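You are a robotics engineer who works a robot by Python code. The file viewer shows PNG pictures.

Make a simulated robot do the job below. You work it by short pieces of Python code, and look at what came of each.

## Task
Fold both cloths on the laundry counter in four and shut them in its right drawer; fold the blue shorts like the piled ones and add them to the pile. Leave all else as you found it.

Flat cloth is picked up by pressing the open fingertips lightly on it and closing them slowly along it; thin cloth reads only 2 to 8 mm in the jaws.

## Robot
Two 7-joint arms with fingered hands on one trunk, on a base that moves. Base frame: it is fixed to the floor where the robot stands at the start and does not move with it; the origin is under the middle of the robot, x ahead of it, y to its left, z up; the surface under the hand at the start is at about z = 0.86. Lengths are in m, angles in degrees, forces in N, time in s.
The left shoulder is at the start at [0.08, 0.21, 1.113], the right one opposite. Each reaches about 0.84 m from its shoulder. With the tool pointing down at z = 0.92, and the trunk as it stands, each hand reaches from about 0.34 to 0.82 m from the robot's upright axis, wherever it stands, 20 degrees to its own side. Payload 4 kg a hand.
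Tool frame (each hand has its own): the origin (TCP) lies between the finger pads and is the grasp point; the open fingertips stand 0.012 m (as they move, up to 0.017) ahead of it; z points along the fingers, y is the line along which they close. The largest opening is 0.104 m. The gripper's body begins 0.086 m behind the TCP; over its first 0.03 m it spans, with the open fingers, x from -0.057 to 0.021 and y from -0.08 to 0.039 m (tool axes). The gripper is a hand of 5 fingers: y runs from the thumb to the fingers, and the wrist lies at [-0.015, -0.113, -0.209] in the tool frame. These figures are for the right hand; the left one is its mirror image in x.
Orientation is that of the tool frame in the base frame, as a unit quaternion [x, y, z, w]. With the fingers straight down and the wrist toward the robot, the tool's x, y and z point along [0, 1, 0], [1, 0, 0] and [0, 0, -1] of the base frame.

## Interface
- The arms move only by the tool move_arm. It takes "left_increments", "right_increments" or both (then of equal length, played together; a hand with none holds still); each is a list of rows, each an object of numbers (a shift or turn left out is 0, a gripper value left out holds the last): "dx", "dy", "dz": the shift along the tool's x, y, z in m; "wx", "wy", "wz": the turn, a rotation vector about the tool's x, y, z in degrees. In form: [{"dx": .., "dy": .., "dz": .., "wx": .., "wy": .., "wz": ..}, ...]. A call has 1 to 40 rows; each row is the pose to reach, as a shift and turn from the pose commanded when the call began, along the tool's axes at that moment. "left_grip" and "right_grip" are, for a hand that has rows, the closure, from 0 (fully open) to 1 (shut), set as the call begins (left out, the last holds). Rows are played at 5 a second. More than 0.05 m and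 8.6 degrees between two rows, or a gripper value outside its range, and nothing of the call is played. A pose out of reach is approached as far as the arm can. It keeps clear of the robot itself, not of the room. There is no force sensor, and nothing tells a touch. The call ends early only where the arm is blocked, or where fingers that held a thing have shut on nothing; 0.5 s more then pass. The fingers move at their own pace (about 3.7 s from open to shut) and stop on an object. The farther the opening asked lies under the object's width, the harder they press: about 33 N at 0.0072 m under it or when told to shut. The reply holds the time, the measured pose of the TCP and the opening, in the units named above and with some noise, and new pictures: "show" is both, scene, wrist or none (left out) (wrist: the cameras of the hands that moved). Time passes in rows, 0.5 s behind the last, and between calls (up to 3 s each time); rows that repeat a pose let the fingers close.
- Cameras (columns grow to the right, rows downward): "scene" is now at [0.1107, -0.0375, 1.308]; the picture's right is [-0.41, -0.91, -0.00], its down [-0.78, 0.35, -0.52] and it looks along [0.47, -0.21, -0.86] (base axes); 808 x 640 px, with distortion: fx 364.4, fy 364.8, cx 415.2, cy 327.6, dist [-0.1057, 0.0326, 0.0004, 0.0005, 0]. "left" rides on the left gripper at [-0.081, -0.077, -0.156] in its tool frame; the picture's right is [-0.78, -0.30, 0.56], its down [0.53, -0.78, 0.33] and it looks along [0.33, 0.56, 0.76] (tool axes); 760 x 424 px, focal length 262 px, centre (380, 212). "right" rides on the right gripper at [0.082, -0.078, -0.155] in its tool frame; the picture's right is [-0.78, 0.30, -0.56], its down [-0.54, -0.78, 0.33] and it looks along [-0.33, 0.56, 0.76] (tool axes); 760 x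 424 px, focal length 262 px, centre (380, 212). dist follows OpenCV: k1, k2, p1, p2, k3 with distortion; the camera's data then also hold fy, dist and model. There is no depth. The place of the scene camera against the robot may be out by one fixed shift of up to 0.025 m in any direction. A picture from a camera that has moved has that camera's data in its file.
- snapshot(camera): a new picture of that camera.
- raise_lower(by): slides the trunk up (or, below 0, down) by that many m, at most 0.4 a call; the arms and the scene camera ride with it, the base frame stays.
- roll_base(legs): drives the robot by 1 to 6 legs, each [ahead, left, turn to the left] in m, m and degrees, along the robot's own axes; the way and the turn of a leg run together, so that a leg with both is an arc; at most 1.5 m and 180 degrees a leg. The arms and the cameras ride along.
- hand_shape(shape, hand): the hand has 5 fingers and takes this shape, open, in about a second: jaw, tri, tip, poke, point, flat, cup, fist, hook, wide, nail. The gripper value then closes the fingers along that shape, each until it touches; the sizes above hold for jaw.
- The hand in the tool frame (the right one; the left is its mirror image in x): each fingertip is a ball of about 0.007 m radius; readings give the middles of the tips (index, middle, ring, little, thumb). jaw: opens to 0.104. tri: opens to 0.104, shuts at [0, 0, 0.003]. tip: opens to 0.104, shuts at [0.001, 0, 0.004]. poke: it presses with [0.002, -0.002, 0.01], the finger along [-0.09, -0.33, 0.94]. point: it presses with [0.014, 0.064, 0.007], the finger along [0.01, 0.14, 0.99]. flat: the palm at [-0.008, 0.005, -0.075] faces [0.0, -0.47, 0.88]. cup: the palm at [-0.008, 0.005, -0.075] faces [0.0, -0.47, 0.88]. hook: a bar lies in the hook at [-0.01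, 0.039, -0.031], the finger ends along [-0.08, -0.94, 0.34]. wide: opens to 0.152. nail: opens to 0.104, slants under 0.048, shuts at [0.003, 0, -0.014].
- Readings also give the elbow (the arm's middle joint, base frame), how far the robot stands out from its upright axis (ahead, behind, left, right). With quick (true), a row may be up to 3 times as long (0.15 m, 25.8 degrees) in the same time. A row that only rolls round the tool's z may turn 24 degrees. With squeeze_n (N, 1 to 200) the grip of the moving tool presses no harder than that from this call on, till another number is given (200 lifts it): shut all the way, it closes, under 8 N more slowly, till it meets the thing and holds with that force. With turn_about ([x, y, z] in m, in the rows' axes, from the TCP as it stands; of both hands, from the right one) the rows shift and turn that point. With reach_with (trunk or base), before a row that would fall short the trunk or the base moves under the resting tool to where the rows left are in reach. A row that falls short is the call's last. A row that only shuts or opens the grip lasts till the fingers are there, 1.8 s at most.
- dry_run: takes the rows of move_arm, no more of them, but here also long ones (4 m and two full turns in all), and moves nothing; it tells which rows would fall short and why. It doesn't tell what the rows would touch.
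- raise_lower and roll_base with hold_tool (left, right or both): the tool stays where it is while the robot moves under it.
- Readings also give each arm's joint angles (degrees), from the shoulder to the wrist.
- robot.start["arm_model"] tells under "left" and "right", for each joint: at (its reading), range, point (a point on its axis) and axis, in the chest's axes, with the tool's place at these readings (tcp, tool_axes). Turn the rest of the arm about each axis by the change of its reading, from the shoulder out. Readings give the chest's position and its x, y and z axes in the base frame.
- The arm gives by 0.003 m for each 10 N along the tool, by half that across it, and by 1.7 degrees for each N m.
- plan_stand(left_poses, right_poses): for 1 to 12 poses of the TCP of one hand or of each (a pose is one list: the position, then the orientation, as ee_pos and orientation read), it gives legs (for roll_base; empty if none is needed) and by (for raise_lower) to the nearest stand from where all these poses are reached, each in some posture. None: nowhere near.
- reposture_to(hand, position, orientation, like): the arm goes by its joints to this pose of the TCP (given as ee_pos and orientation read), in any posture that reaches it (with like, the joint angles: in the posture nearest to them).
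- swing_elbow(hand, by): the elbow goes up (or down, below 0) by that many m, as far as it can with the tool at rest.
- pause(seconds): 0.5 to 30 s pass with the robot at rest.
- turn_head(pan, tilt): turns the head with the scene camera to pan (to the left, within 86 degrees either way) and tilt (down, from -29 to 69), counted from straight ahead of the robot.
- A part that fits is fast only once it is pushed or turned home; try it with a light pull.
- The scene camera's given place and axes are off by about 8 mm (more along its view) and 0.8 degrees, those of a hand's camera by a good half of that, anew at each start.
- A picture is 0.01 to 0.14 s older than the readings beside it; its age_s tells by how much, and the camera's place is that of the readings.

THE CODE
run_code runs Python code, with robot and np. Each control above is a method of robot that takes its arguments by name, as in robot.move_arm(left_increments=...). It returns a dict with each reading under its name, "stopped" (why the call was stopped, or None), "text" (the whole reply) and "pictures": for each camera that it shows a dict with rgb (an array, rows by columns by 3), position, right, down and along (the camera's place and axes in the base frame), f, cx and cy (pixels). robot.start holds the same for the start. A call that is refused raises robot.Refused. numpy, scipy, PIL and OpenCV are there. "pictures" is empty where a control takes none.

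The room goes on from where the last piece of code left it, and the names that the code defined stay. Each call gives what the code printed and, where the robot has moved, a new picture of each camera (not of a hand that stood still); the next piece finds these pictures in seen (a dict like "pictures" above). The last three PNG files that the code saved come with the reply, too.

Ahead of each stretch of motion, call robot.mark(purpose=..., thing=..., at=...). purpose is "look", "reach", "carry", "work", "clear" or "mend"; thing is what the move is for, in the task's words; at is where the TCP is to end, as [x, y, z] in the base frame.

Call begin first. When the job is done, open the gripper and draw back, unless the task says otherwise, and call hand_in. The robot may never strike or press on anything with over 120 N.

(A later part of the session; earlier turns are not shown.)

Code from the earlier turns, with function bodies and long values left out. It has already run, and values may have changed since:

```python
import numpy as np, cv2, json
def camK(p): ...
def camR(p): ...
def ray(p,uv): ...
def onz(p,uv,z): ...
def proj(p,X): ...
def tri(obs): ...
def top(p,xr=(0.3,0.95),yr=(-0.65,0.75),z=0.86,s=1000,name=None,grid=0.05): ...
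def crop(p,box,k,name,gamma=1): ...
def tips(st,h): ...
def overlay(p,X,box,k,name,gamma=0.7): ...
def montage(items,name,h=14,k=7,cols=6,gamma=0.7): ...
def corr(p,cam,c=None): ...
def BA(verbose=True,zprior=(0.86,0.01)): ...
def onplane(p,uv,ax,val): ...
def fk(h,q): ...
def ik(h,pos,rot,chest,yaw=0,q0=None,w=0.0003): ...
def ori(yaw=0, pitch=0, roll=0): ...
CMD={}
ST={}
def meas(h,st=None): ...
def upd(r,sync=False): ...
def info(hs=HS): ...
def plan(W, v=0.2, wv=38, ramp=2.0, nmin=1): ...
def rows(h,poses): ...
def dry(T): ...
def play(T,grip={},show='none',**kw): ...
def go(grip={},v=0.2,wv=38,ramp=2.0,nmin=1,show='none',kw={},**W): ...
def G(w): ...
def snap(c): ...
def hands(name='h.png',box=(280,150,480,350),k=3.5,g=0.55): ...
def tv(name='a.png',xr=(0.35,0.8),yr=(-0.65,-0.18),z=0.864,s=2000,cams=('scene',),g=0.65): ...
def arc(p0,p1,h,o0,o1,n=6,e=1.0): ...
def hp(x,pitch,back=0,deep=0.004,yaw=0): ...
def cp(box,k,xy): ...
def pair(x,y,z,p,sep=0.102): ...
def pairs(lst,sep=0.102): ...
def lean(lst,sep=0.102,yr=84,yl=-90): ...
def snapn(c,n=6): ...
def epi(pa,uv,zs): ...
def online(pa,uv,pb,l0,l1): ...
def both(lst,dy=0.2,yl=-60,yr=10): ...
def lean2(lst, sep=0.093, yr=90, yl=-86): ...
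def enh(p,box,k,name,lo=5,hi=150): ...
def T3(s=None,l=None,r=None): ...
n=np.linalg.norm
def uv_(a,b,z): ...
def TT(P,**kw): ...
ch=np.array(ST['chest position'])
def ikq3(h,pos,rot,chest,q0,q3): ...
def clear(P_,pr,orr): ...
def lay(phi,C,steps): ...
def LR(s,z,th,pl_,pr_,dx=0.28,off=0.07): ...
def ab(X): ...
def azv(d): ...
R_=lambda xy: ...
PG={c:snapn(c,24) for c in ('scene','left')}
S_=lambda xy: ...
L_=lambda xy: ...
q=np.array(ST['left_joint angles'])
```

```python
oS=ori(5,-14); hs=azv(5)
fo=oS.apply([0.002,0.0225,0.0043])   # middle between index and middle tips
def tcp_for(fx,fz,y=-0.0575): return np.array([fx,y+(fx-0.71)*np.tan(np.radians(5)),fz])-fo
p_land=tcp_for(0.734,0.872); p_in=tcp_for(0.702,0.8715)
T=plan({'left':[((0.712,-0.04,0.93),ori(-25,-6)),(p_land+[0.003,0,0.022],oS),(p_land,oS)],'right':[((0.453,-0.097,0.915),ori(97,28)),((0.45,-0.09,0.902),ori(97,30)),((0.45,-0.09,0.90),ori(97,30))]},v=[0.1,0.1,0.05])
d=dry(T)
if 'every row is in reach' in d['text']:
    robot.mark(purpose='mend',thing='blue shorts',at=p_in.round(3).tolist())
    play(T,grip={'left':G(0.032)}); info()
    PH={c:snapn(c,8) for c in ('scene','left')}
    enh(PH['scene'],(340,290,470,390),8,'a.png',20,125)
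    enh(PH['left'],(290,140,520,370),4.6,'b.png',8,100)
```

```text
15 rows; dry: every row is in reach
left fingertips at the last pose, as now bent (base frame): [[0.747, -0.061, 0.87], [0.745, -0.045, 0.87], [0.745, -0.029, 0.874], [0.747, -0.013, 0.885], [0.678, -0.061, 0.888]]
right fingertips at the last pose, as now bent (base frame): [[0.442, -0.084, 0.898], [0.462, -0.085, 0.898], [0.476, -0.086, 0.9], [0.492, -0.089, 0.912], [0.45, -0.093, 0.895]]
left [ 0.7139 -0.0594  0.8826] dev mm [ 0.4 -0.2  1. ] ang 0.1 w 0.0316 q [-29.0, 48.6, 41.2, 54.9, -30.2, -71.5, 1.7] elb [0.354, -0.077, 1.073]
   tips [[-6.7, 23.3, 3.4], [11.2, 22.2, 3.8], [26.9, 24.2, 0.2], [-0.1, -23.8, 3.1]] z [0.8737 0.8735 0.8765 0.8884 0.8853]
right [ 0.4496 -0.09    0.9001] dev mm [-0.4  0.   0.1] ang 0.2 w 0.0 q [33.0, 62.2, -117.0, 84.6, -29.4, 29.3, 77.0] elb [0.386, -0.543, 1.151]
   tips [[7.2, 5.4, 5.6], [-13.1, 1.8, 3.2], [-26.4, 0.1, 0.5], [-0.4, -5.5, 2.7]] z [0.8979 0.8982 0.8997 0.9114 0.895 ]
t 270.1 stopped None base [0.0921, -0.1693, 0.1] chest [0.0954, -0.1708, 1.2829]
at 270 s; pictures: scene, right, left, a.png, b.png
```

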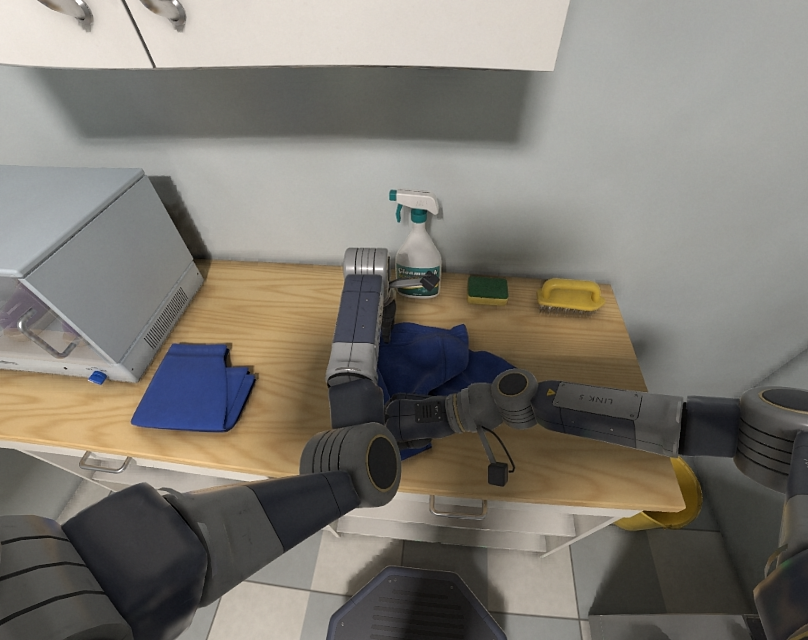

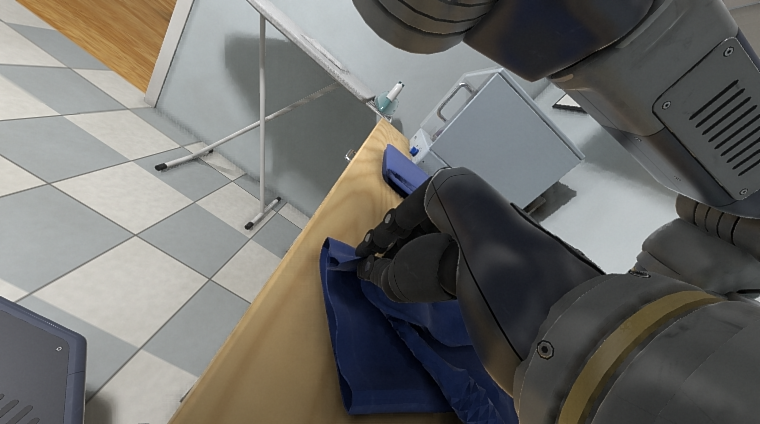

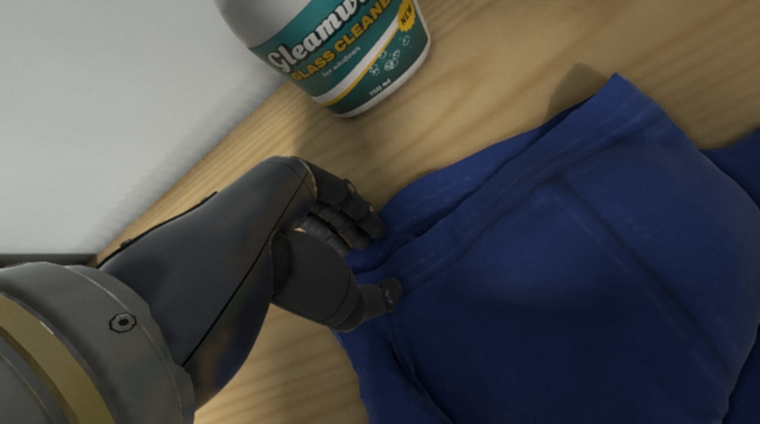

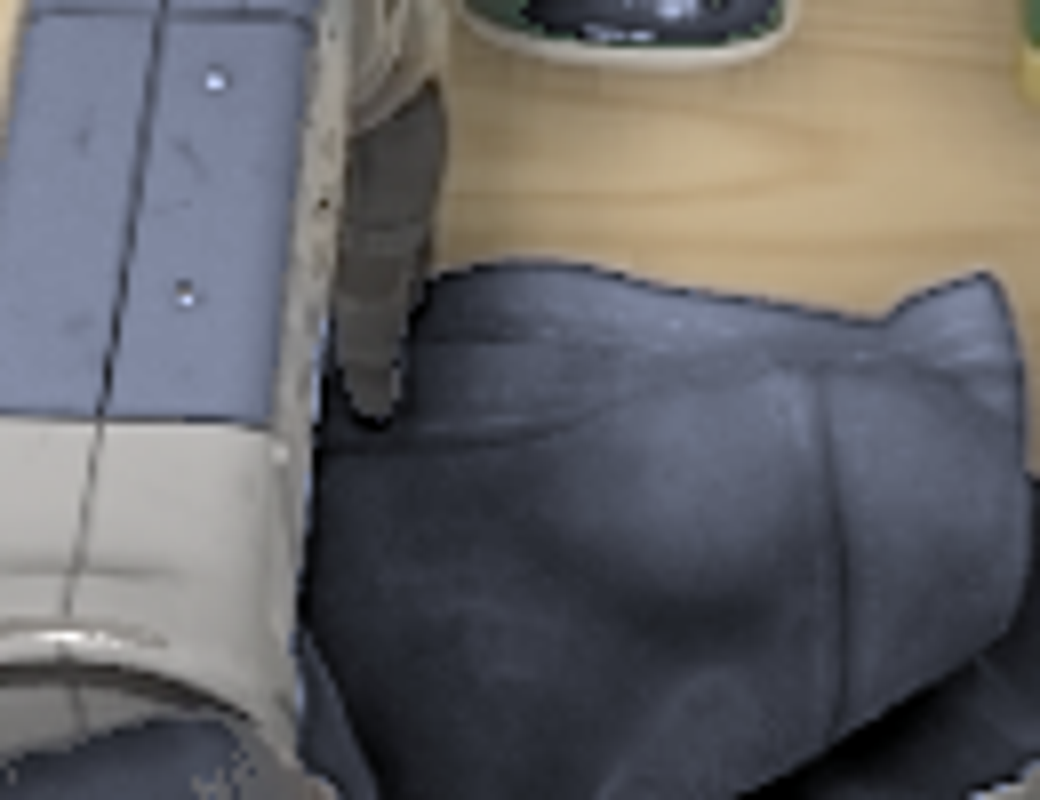

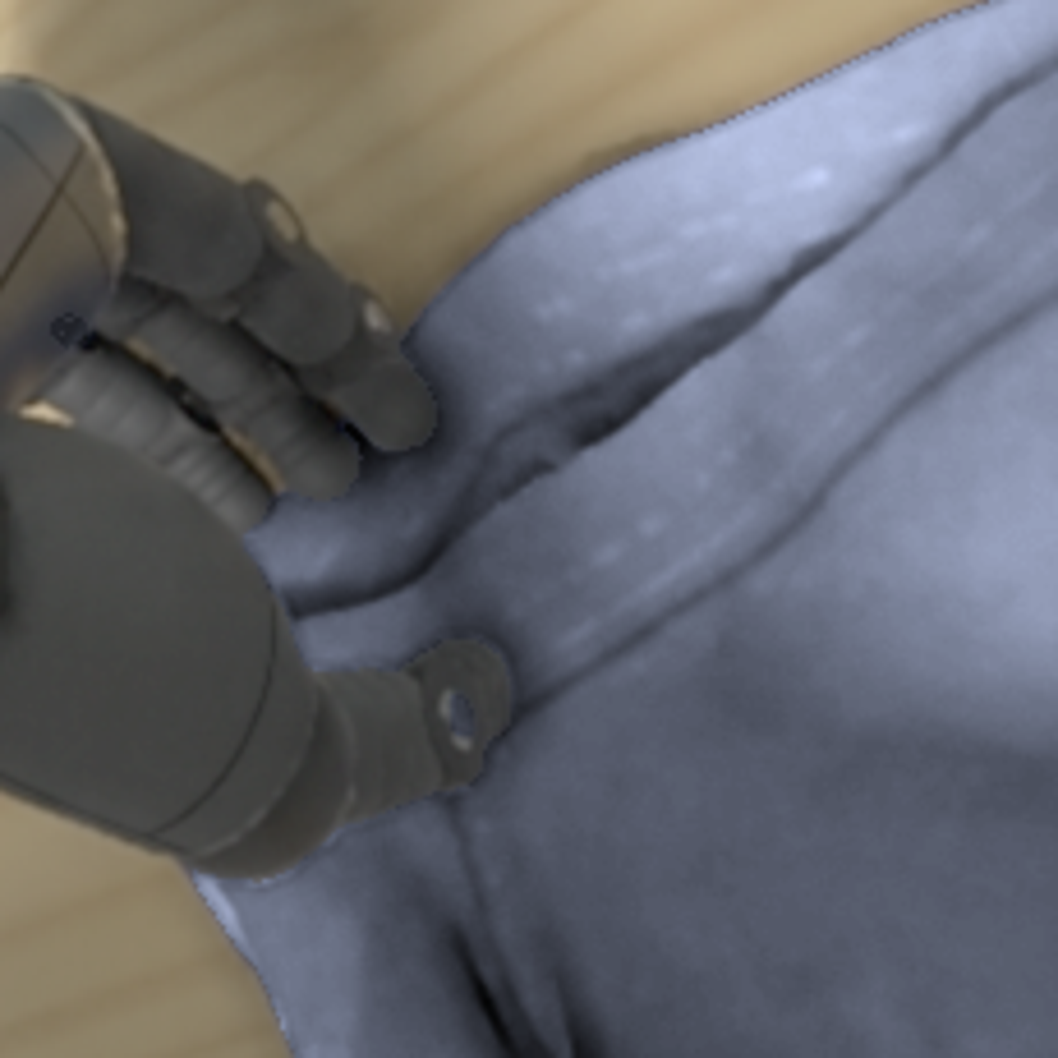

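```python
print(tri([(PH['left'],cp((290,140),4.6,(425,572))),(PG['left'],cp((375,150),7,(315,620)))]))
print(tri([(PH['left'],cp((290,140),4.6,(600,440))),(PG['left'],cp((375,150),7,(250,420)))]))
p_in=tcp_for(0.704,0.872)
go(left=[(p_in,oS)],v=0.04,nmin=5); info(['left'])
PH2={c:snapn(c,8) for c in ('left',)}
enh(PH2['left'],(290,140,520,370),4.6,'b.png',8,100)
```

```text
(array([ 0.7134, -0.0537,  0.8664]), [0.00039506383827978296, 0.00039506383827966006])
(array([ 0.7224, -0.0888,  0.8647]), [0.0024935071328531606, 0.0024935071328530856])
left [ 0.6841 -0.0612  0.8829] dev mm [0.6 0.6 1.3] ang 0.1 w 0.0318 q [-33.4, 43.3, 42.0, 64.3, -28.0, -75.0, 1.3] elb [0.327, -0.08, 1.054]
   tips [[-6.7, 23.3, 3.4], [11.2, 22.2, 3.8], [26.9, 24.2, 0.2], [-0.1, -23.8, 3.1]] z [0.874  0.8738 0.8768 0.8887 0.8856]
t 271.5 stopped None base [0.0921, -0.1693, 0.1] chest [0.0952, -0.1708, 1.2829]
at 272 s; pictures: scene, left, b.png
```

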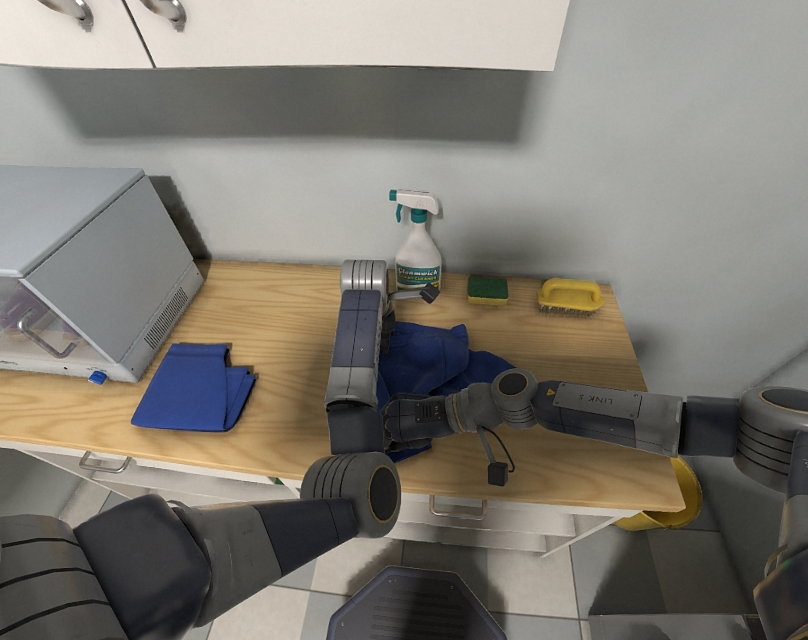

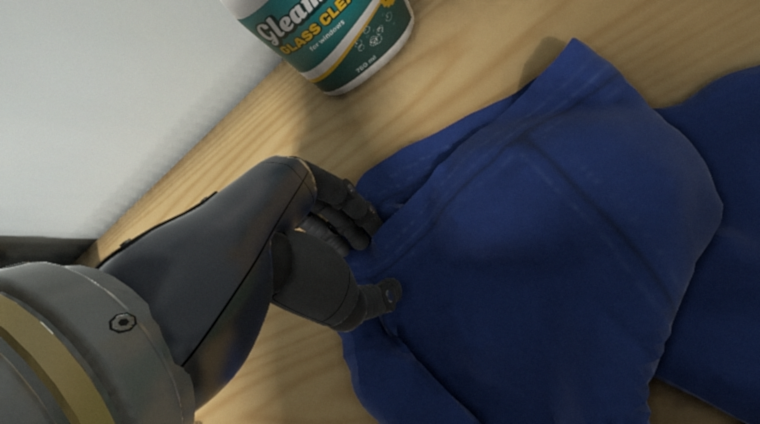

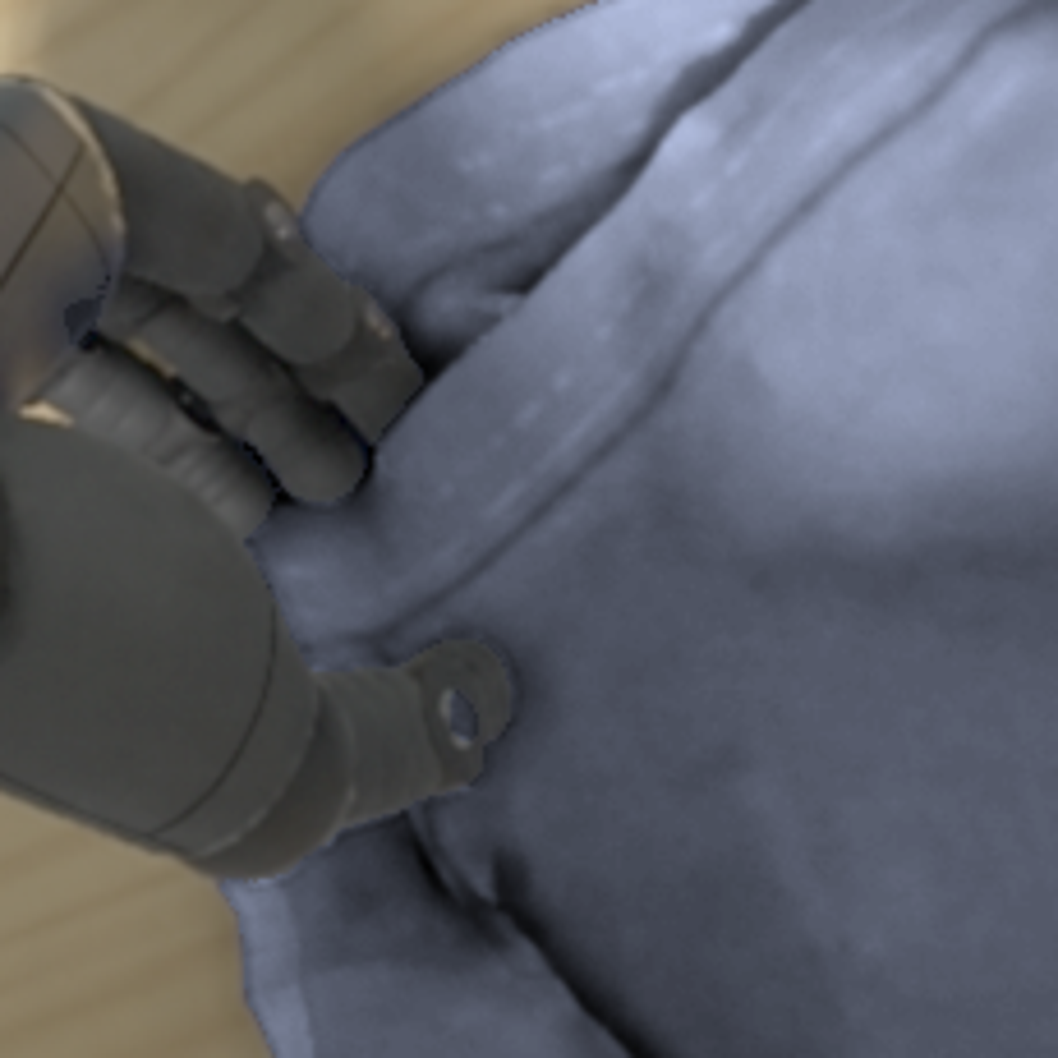

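```python
seq=[]
for yy in (0.021,0.018,0.015,0.012,0.009,0.007,0.006):
    seq.append((np.array([0.7025,-0.058,0.8725])-oS.apply([0.002,yy,0.0045]),oS))
play({'left':seq},grip={'left':1}); info(['left'])
PH2={c:snapn(c,8) for c in ('left',)}
enh(PH2['left'],(290,140,520,370),4.6,'b.png',8,100)
```

```text
left [ 0.6981 -0.0602  0.8794] dev mm [0.1 0.2 1.1] ang 0.2 w 0.0 q [-31.1, 45.5, 41.4, 59.5, -28.8, -73.0, 1.5] elb [0.339, -0.078, 1.062]
   tips [[-7.9, 3.3, 3.6], [10.8, 2.8, 5.2], [26.7, 0.2, 0.3], [0.9, -7.0, 2.9]] z [0.8751 0.8737 0.879  0.8901 0.8783]
t 274.9 stopped None base [0.0921, -0.1693, 0.1] chest [0.0953, -0.1708, 1.2829]
at 275 s; pictures: scene, left, b.png
```

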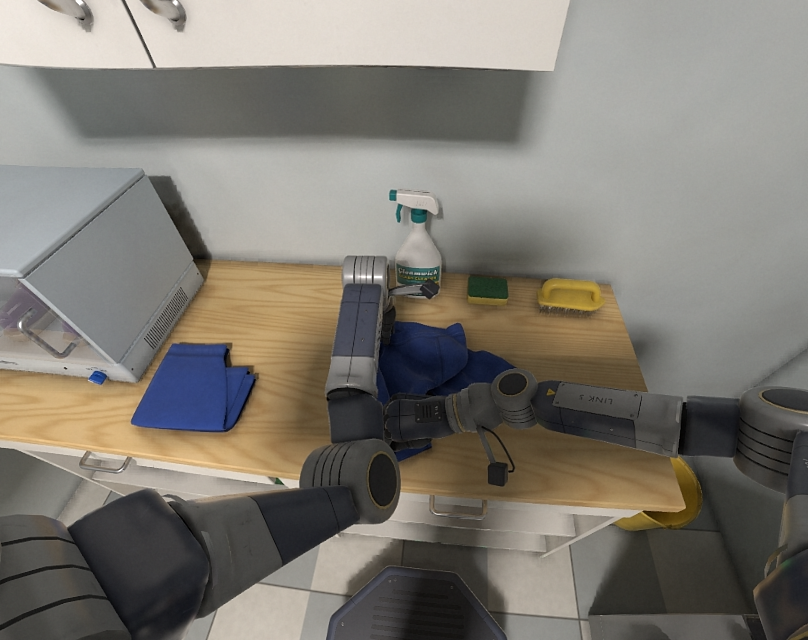

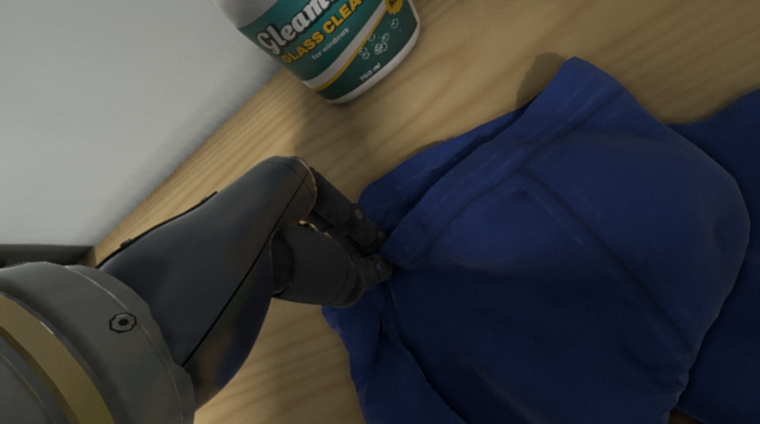

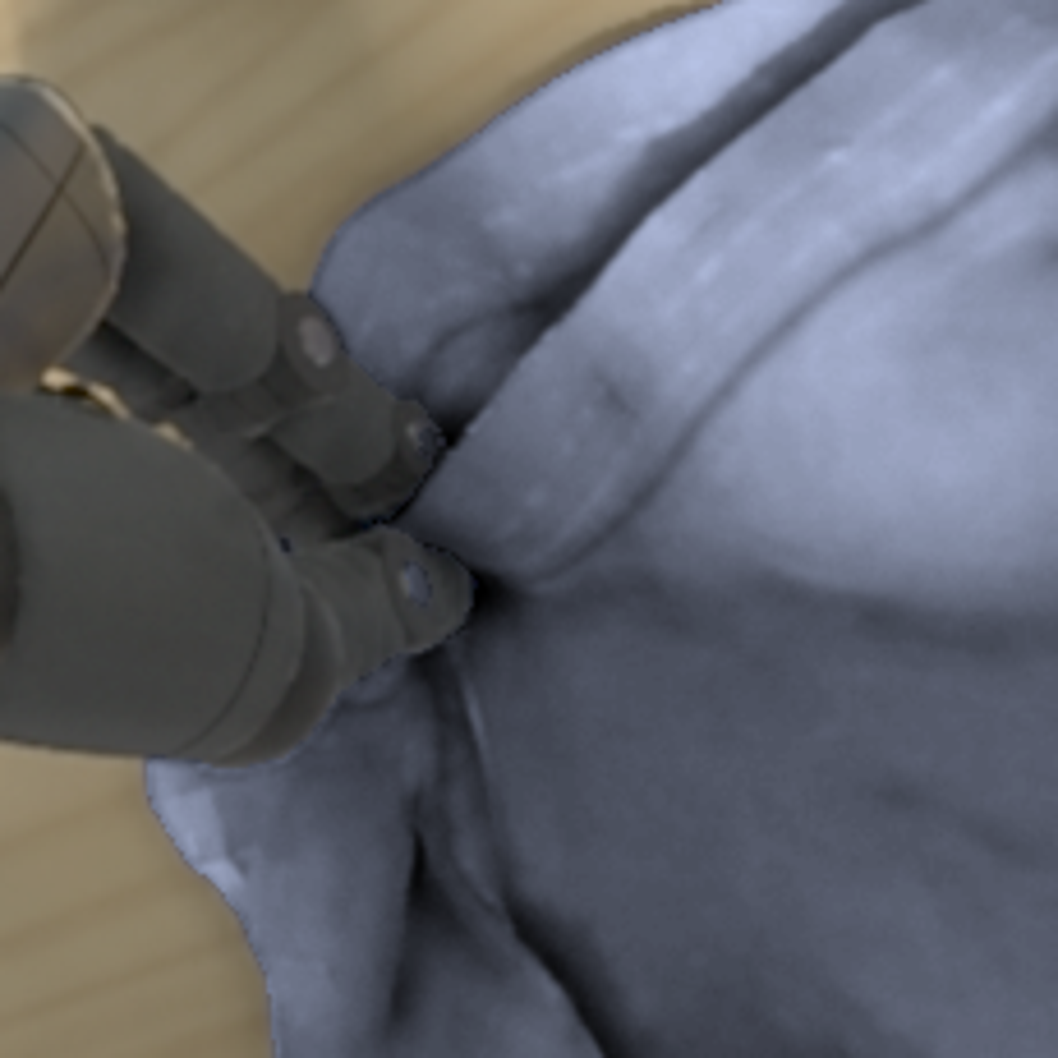

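```python
T=plan({'left':[((0.703,-0.05,0.925),ori(-3,-12)),((0.705,0.01,0.965),ori(-20,-8)),((0.70,0.075,0.955),ori(-35,-5))],
        'right':[((0.45,-0.085,0.902),ori(97,30)),((0.449,-0.068,0.907),ori(97,28)),((0.448,-0.045,0.907),ori(97,26))]},v=0.10)
q=np.array(ST['left_joint angles']); res=[]
for (p,o_),(pr,orr) in zip(T['left'],T['right']):
    q,e,P_=ikq3('left',p,o_,ch,q,45); res.append((int(clear(P_,pr,orr)*1000),round(float(n(p-pr)),3)))
print(res); d=dry(T)
if 'every row is in reach' in d['text'] and min(r[0] for r in res)>25:
    robot.mark(purpose='mend',thing='blue shorts',at=[0.70,0.075,0.955])
    play(T); info()
    PG={c:snapn(c,8) for c in ('scene','left','right')}
    enh(PG['scene'],(300,280,540,480),5,'a.png',15,125)
    enh(PG['left'],(340,0,760,424),2.6,'b.png',8,100)
```

```text
[(58, 0.251), (61, 0.252), (58, 0.255), (55, 0.258), (50, 0.262), (46, 0.267), (43, 0.272), (42, 0.276), (39, 0.279), (37, 0.281), (35, 0.283), (35, 0.283)]
12 rows; dry: every row is in reach
left fingertips at the last pose, as now bent (base frame): [[0.697, 0.068, 0.951], [0.708, 0.083, 0.95], [0.715, 0.098, 0.956], [0.726, 0.109, 0.967], [0.695, 0.081, 0.953]]
right fingertips at the last pose, as now bent (base frame): [[0.44, -0.039, 0.905], [0.46, -0.04, 0.905], [0.474, -0.041, 0.907], [0.489, -0.043, 0.92], [0.448, -0.048, 0.902]]
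left [0.7001 0.0763 0.9552] dev mm [0.1 1.3 0.2] ang 0.1 w 0.0 q [-9.7, 50.2, 43.2, 66.9, -4.0, -90.7, -61.6] elb [0.388, -0.012, 1.08]
   tips [[-7.9, 3.3, 3.6], [10.5, 3.9, 4.4], [26.7, 0.2, 0.3], [0.2, -6.0, 3.3]] z [0.9513 0.9505 0.9548 0.9664 0.9524]
right [ 0.4477 -0.0442  0.9074] dev mm [-0.3  0.8  0.4] ang 0.1 w 0.0 q [21.3, 67.4, -116.9, 84.4, -28.2, 20.7, 84.8] elb [0.425, -0.5, 1.176]
   tips [[7.2, 5.4, 5.6], [-13.1, 1.8, 3.2], [-26.4, 0.1, 0.5], [-0.4, -5.5, 2.7]] z [0.9047 0.9053 0.907  0.919  0.9026]
t 277.5 stopped None base [0.0921, -0.1693, 0.1] chest [0.0957, -0.1696, 1.2829]
at 278 s; pictures: scene, right, left, a.png, b.png
```

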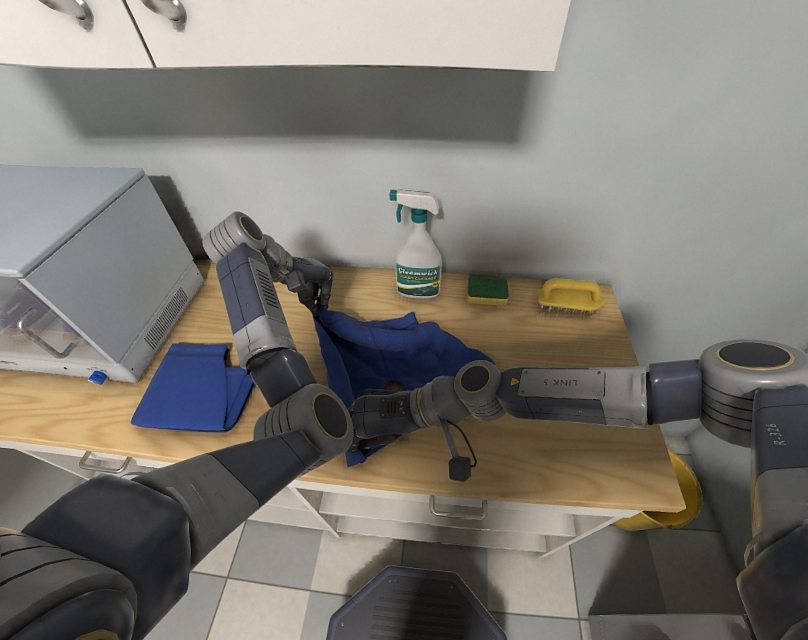

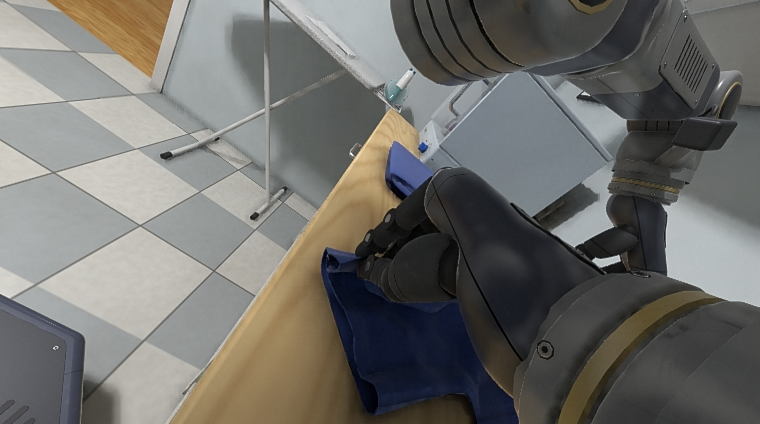

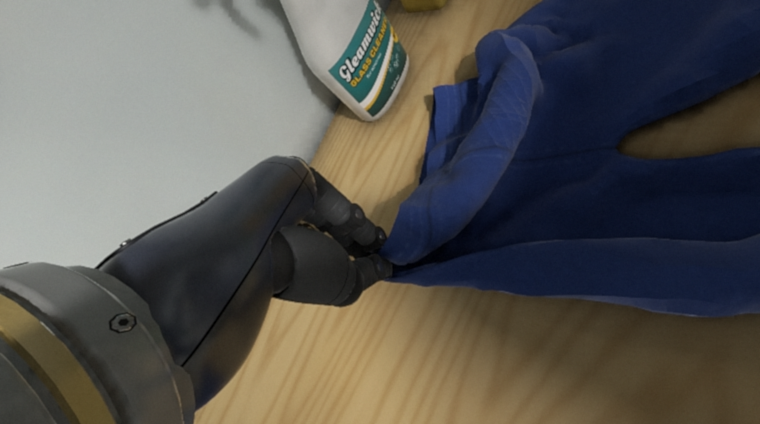

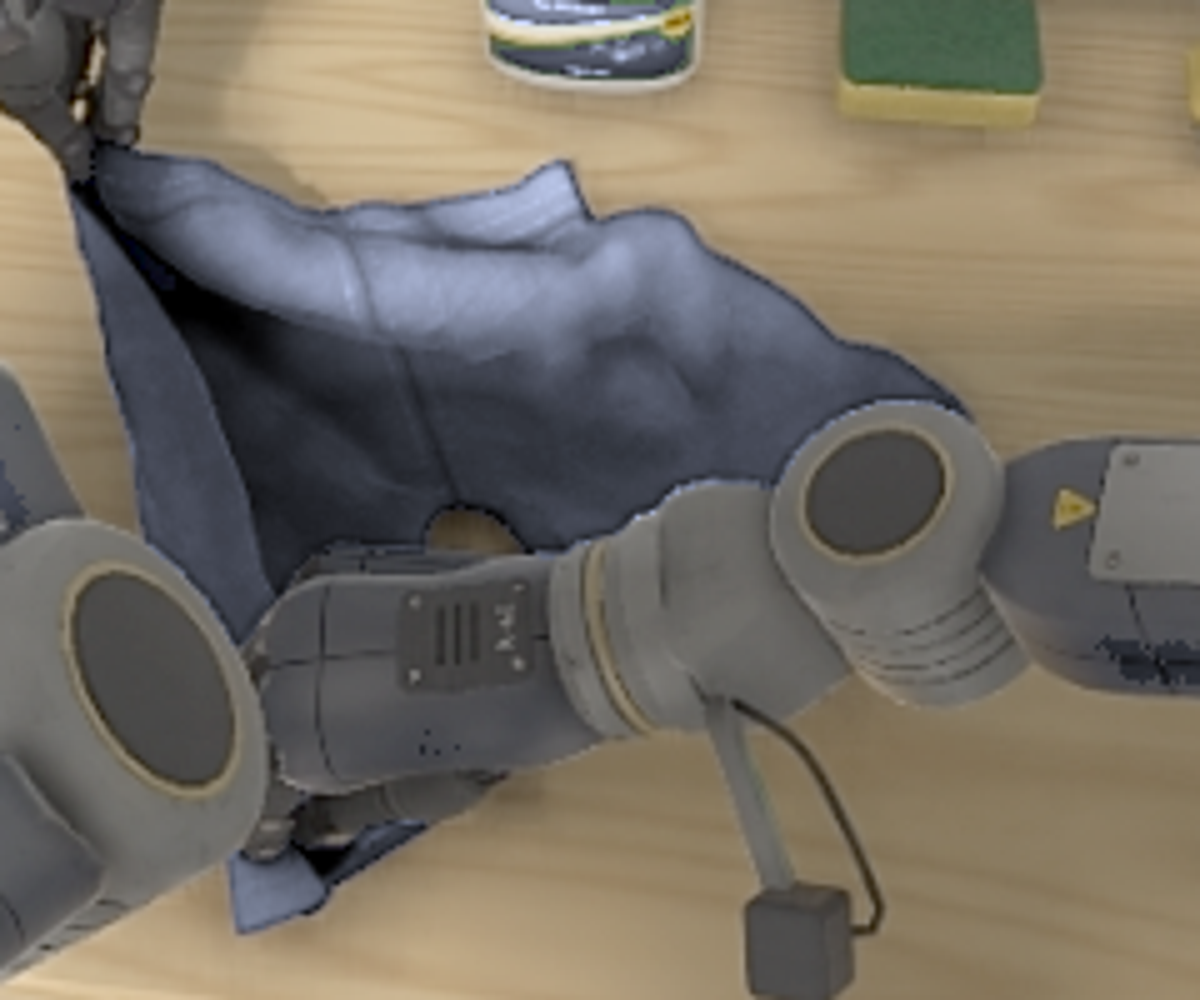

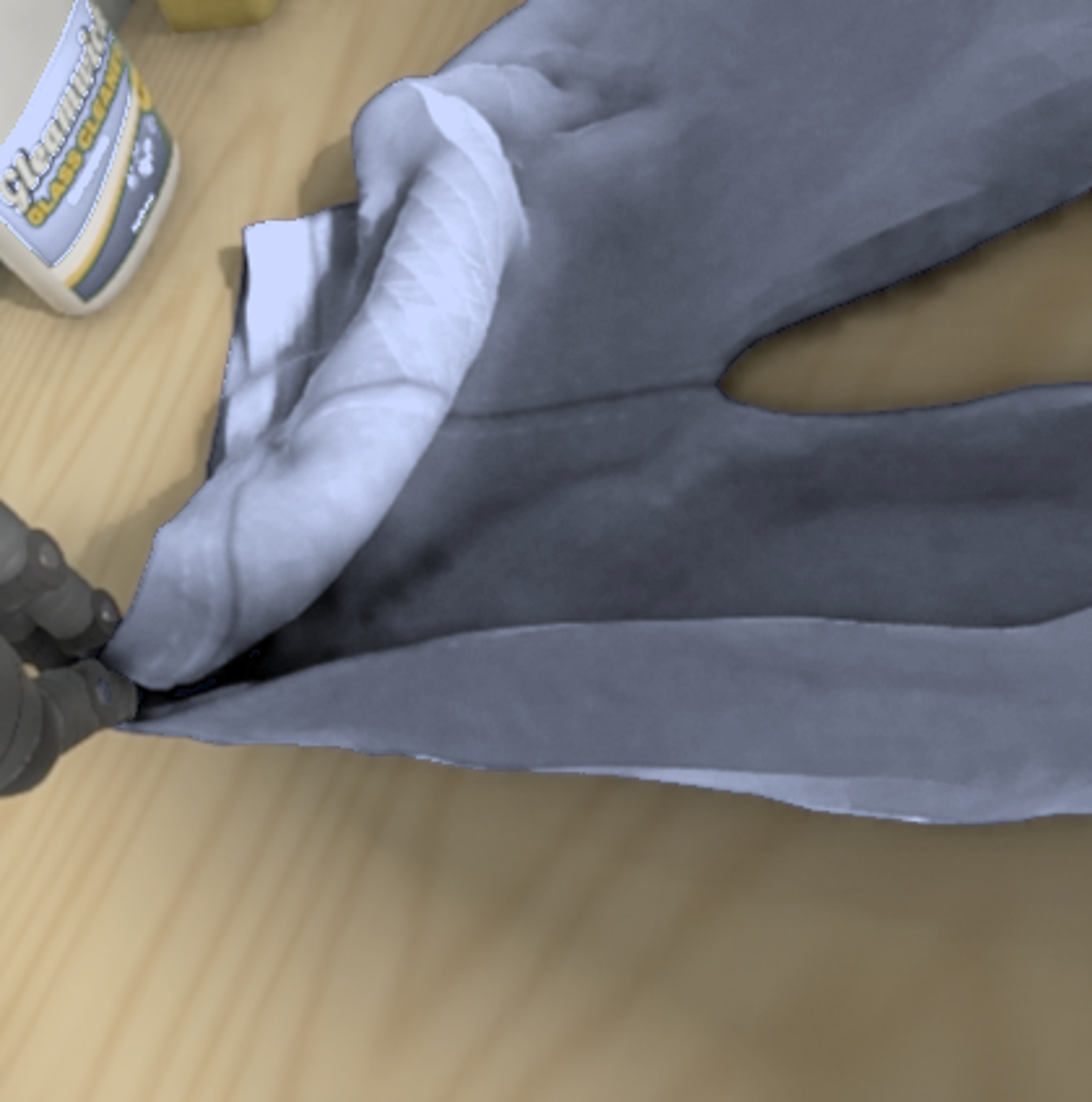

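```python
PG={c:snapn(c,20) for c in ('scene','left','right')}
enh(PG['scene'],(345,300,455,360),10,'a.png',25,150)
enh(PG['left'],(395,15,565,245),5,'b.png',15,125)
S_=lambda xy:((300,280),5,xy); L_=lambda xy:((340,0),2.6,xy)
for nm,kw in {'W2':dict(scene=S_((567,162)),left=L_((245,228))),'W2st':dict(scene=S_((592,215)),left=L_((335,210))),'junction':dict(scene=S_((335,232)),left=L_((285,435))),'crotch':dict(scene=S_((455,507)),left=L_((720,385))),
 'ridge foot':dict(scene=S_((400,350)),left=L_((455,415))),'ridge top':dict(scene=S_((365,285)),left=L_((400,385))),'hump':dict(scene=S_((680,218)),left=L_((365,105)))}.items():
    X,e=TT(PG,**kw); print(nm,X,e)
print('inner3',onz(PG['right'],(372,415),0.868),'edge',onz(PG['scene'],(492,363),0.866),onz(PG['scene'],(470,348),0.866))
```

```text
W2 [ 0.779 -0.11   0.879] [0.3 0.3]
W2st [ 0.746 -0.123  0.878] [2.9 2.9]
junction [ 0.706 -0.018  0.906] [0.6 0.6]
crotch [ 0.604 -0.081  0.864] [0.6 0.6]
ridge foot [ 0.667 -0.049  0.879] [1.1 1.1]
ridge top [ 0.673 -0.038  0.916] [0.9 0.9]
hump [ 0.747 -0.163  0.884] [0.7 0.7]
inner3 [ 0.4951 -0.1149  0.868 ] edge [ 0.6626 -0.2857  0.866 ] [ 0.6978 -0.2401  0.866 ]
at 278 s; pictures: a.png, b.png
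```

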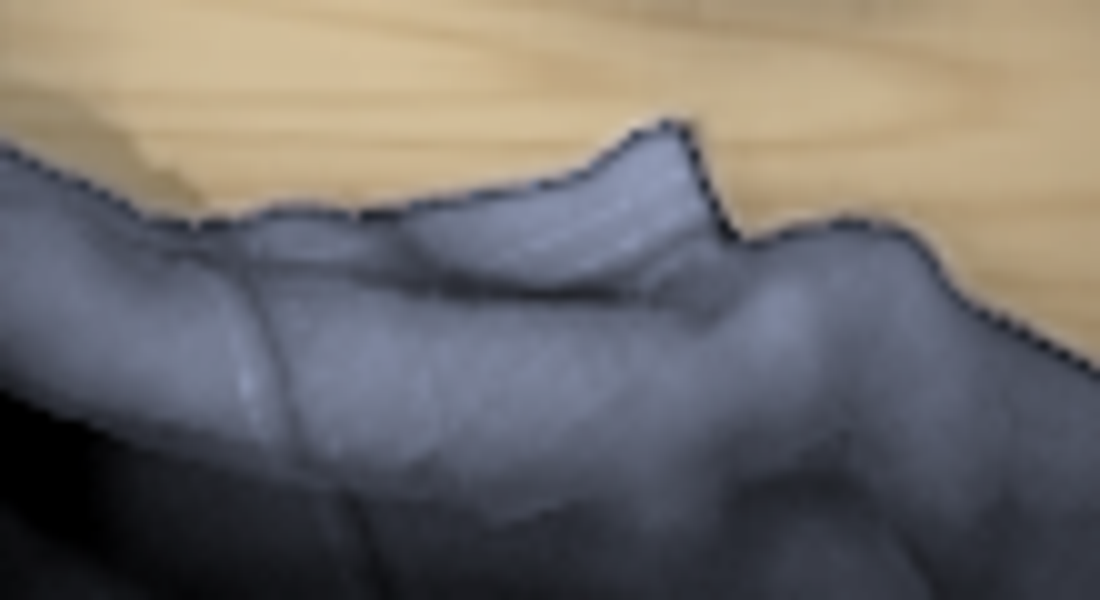

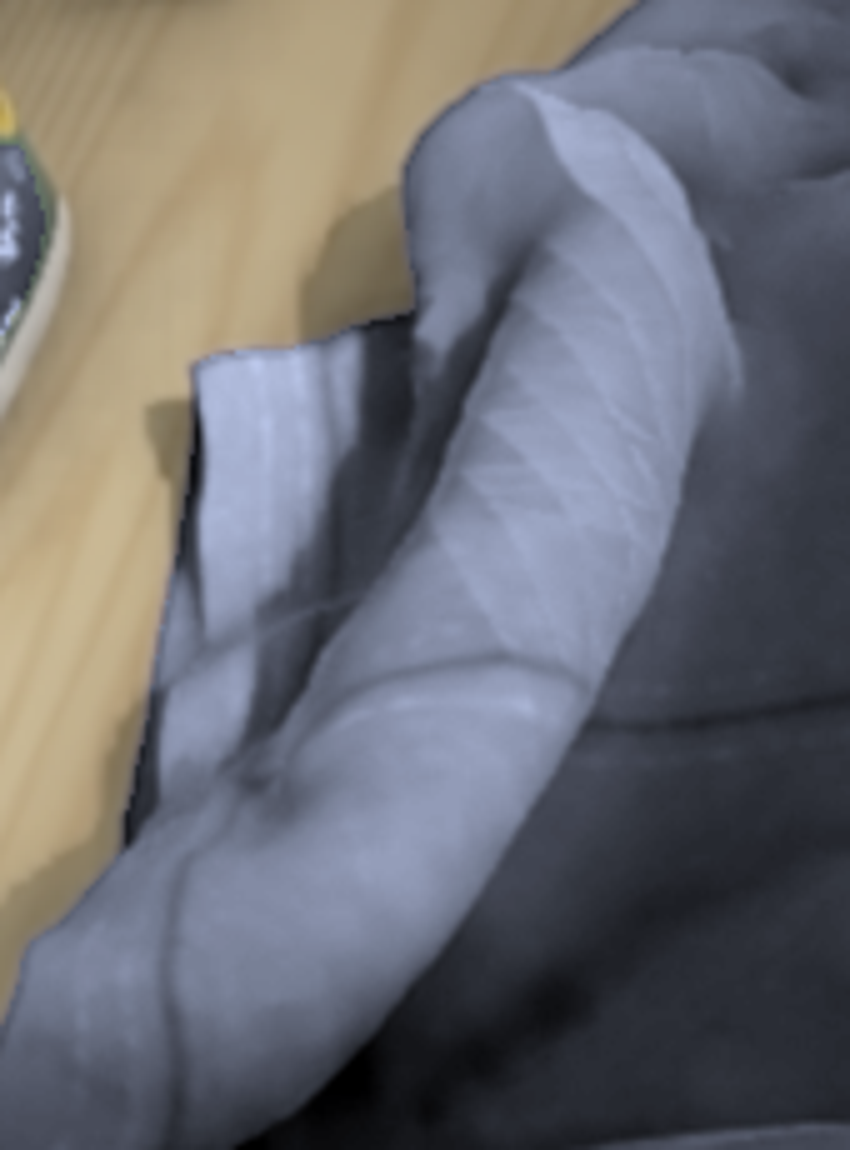

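```python
print('bottle front',onz(PG['scene'],(418,298),0.8605),onz(PG['scene'],(398,292),0.8605),onz(PG['scene'],(440,293),0.8605))
oW=ori(85,6,-14); pW=np.array([0.765,-0.108,0.8735])
Wp=[((0.45,-0.05,0.915),ori(97,26)),((0.47,-0.10,0.945),ori(95,25)),((0.62,-0.15,0.975),ori(90,16,-8)),(pW+[-0.015,-0.005,0.05],oW)]
T=plan({'right':Wp},v=[0.02,0.12,0.2,0.2])
qq,e,P_=ikq3('left',*CMD['left'],ch,np.array(ST['left_joint angles']),43)
print([int(clear(P_,*t)*1000) for t in T['right']])
d=dry({'right':T['right']+[(pW,oW)]})
print(ik('right',pW,oW,ch,q0=ST['right_joint angles'])[:3])
```

```text
bottle front [ 0.8428 -0.1164  0.8605] [ 0.8592 -0.0656  0.8605] [ 0.8646 -0.1689  0.8605]
[34, 32, 31, 29, 33, 42, 66, 97, 130, 163, 192, 197, 201, 205, 206]
16 rows; dry: right hand would fall short: row 16 (row 16: joint 4 at its end (1 is at the shoulder); short by 0.004 m and 0.0 degrees; the last pose is in reach with the trunk moved by -0.05 m; with reach_with the robot looks for a place from which the rows are in reach)
right fingertips at the last pose, as now bent (base frame): [[0.759, -0.101, 0.868], [0.778, -0.107, 0.874], [0.791, -0.11, 0.881], [0.802, -0.111, 0.897], [0.765, -0.112, 0.871]]
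(array([ -12.7081,   69.4997, -110.4328,    4.    ,  -22.4232,   47.9039,   80.605 ]), np.float64(0.002255453673216478), np.float64(0.6120411084486185))
at 278 s; pictures: scene
```

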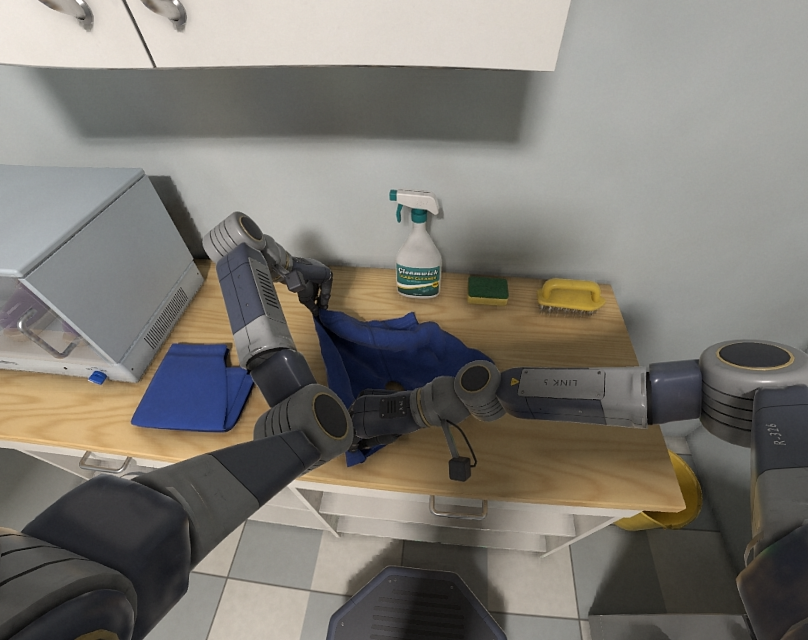

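```python
oW=ori(79,9,-17); pW=np.array([0.762,-0.107,0.874])
Wp[-1]=(pW+[-0.015,-0.005,0.05],oW)
T=plan({'right':Wp},v=[0.02,0.12,0.2,0.2])
d=dry({'right':T['right']+[(pW,oW)]})
print(ik('right',pW,oW,ch,q0=ST['right_joint angles'])[:3])
if 'every row is in reach' in d['text']:
    robot.mark(purpose='reach',thing='blue shorts',at=pW.tolist())
    play({'right':[CMD['right']]*2+T['right']},grip={'right':G(0.04)}); info()
    PG={c:snapn(c,8) for c in ('scene','left','right')}
    enh(PG['scene'],(290,270,560,490),4.4,'a.png',15,125)
    enh(PG['right'],(200,120,520,424),3.5,'b.png',8,110)
```

```text
16 rows; dry: every row is in reach
right fingertips at the last pose, as now bent (base frame): [[0.757, -0.1, 0.869], [0.775, -0.107, 0.876], [0.787, -0.113, 0.882], [0.797, -0.115, 0.899], [0.761, -0.111, 0.871]]
(array([  -3.6575,   71.0118, -111.6998,   23.1582,  -25.2719,   31.4968,   86.2562]), np.float64(5.1086757106535965e-05), np.float64(0.013055472956353965))
left [0.7002 0.0762 0.9556] dev mm [0.2 1.2 0.6] ang 0.2 w 0.0 q [-9.8, 50.2, 43.1, 67.2, -4.1, -90.8, -61.4] elb [0.388, -0.013, 1.079]
   tips [[-7.9, 3.3, 3.6], [10.5, 3.9, 4.4], [26.7, 0.2, 0.3], [0.2, -6.0, 3.3]] z [0.9517 0.9509 0.9553 0.9669 0.9528]
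right [ 0.7468 -0.1111  0.9241] dev mm [-0.2  0.9  0.1] ang 0.4 w 0.0407 q [3.9, 81.3, -118.9, 42.6, -28.7, 24.9, 98.2] elb [0.467, -0.42, 1.246]
   tips [[5.9, 27.1, 3.6], [-10.8, 27.0, 3.8], [-27.5, 27.2, 0.7], [-0.4, -27.8, 2.8]] z [0.923  0.9277 0.9356 0.9524 0.9174]
t 282.2 stopped None base [0.0921, -0.1693, 0.1] chest [0.0962, -0.1698, 1.282]
at 282 s; pictures: scene, right, a.png, b.png
```

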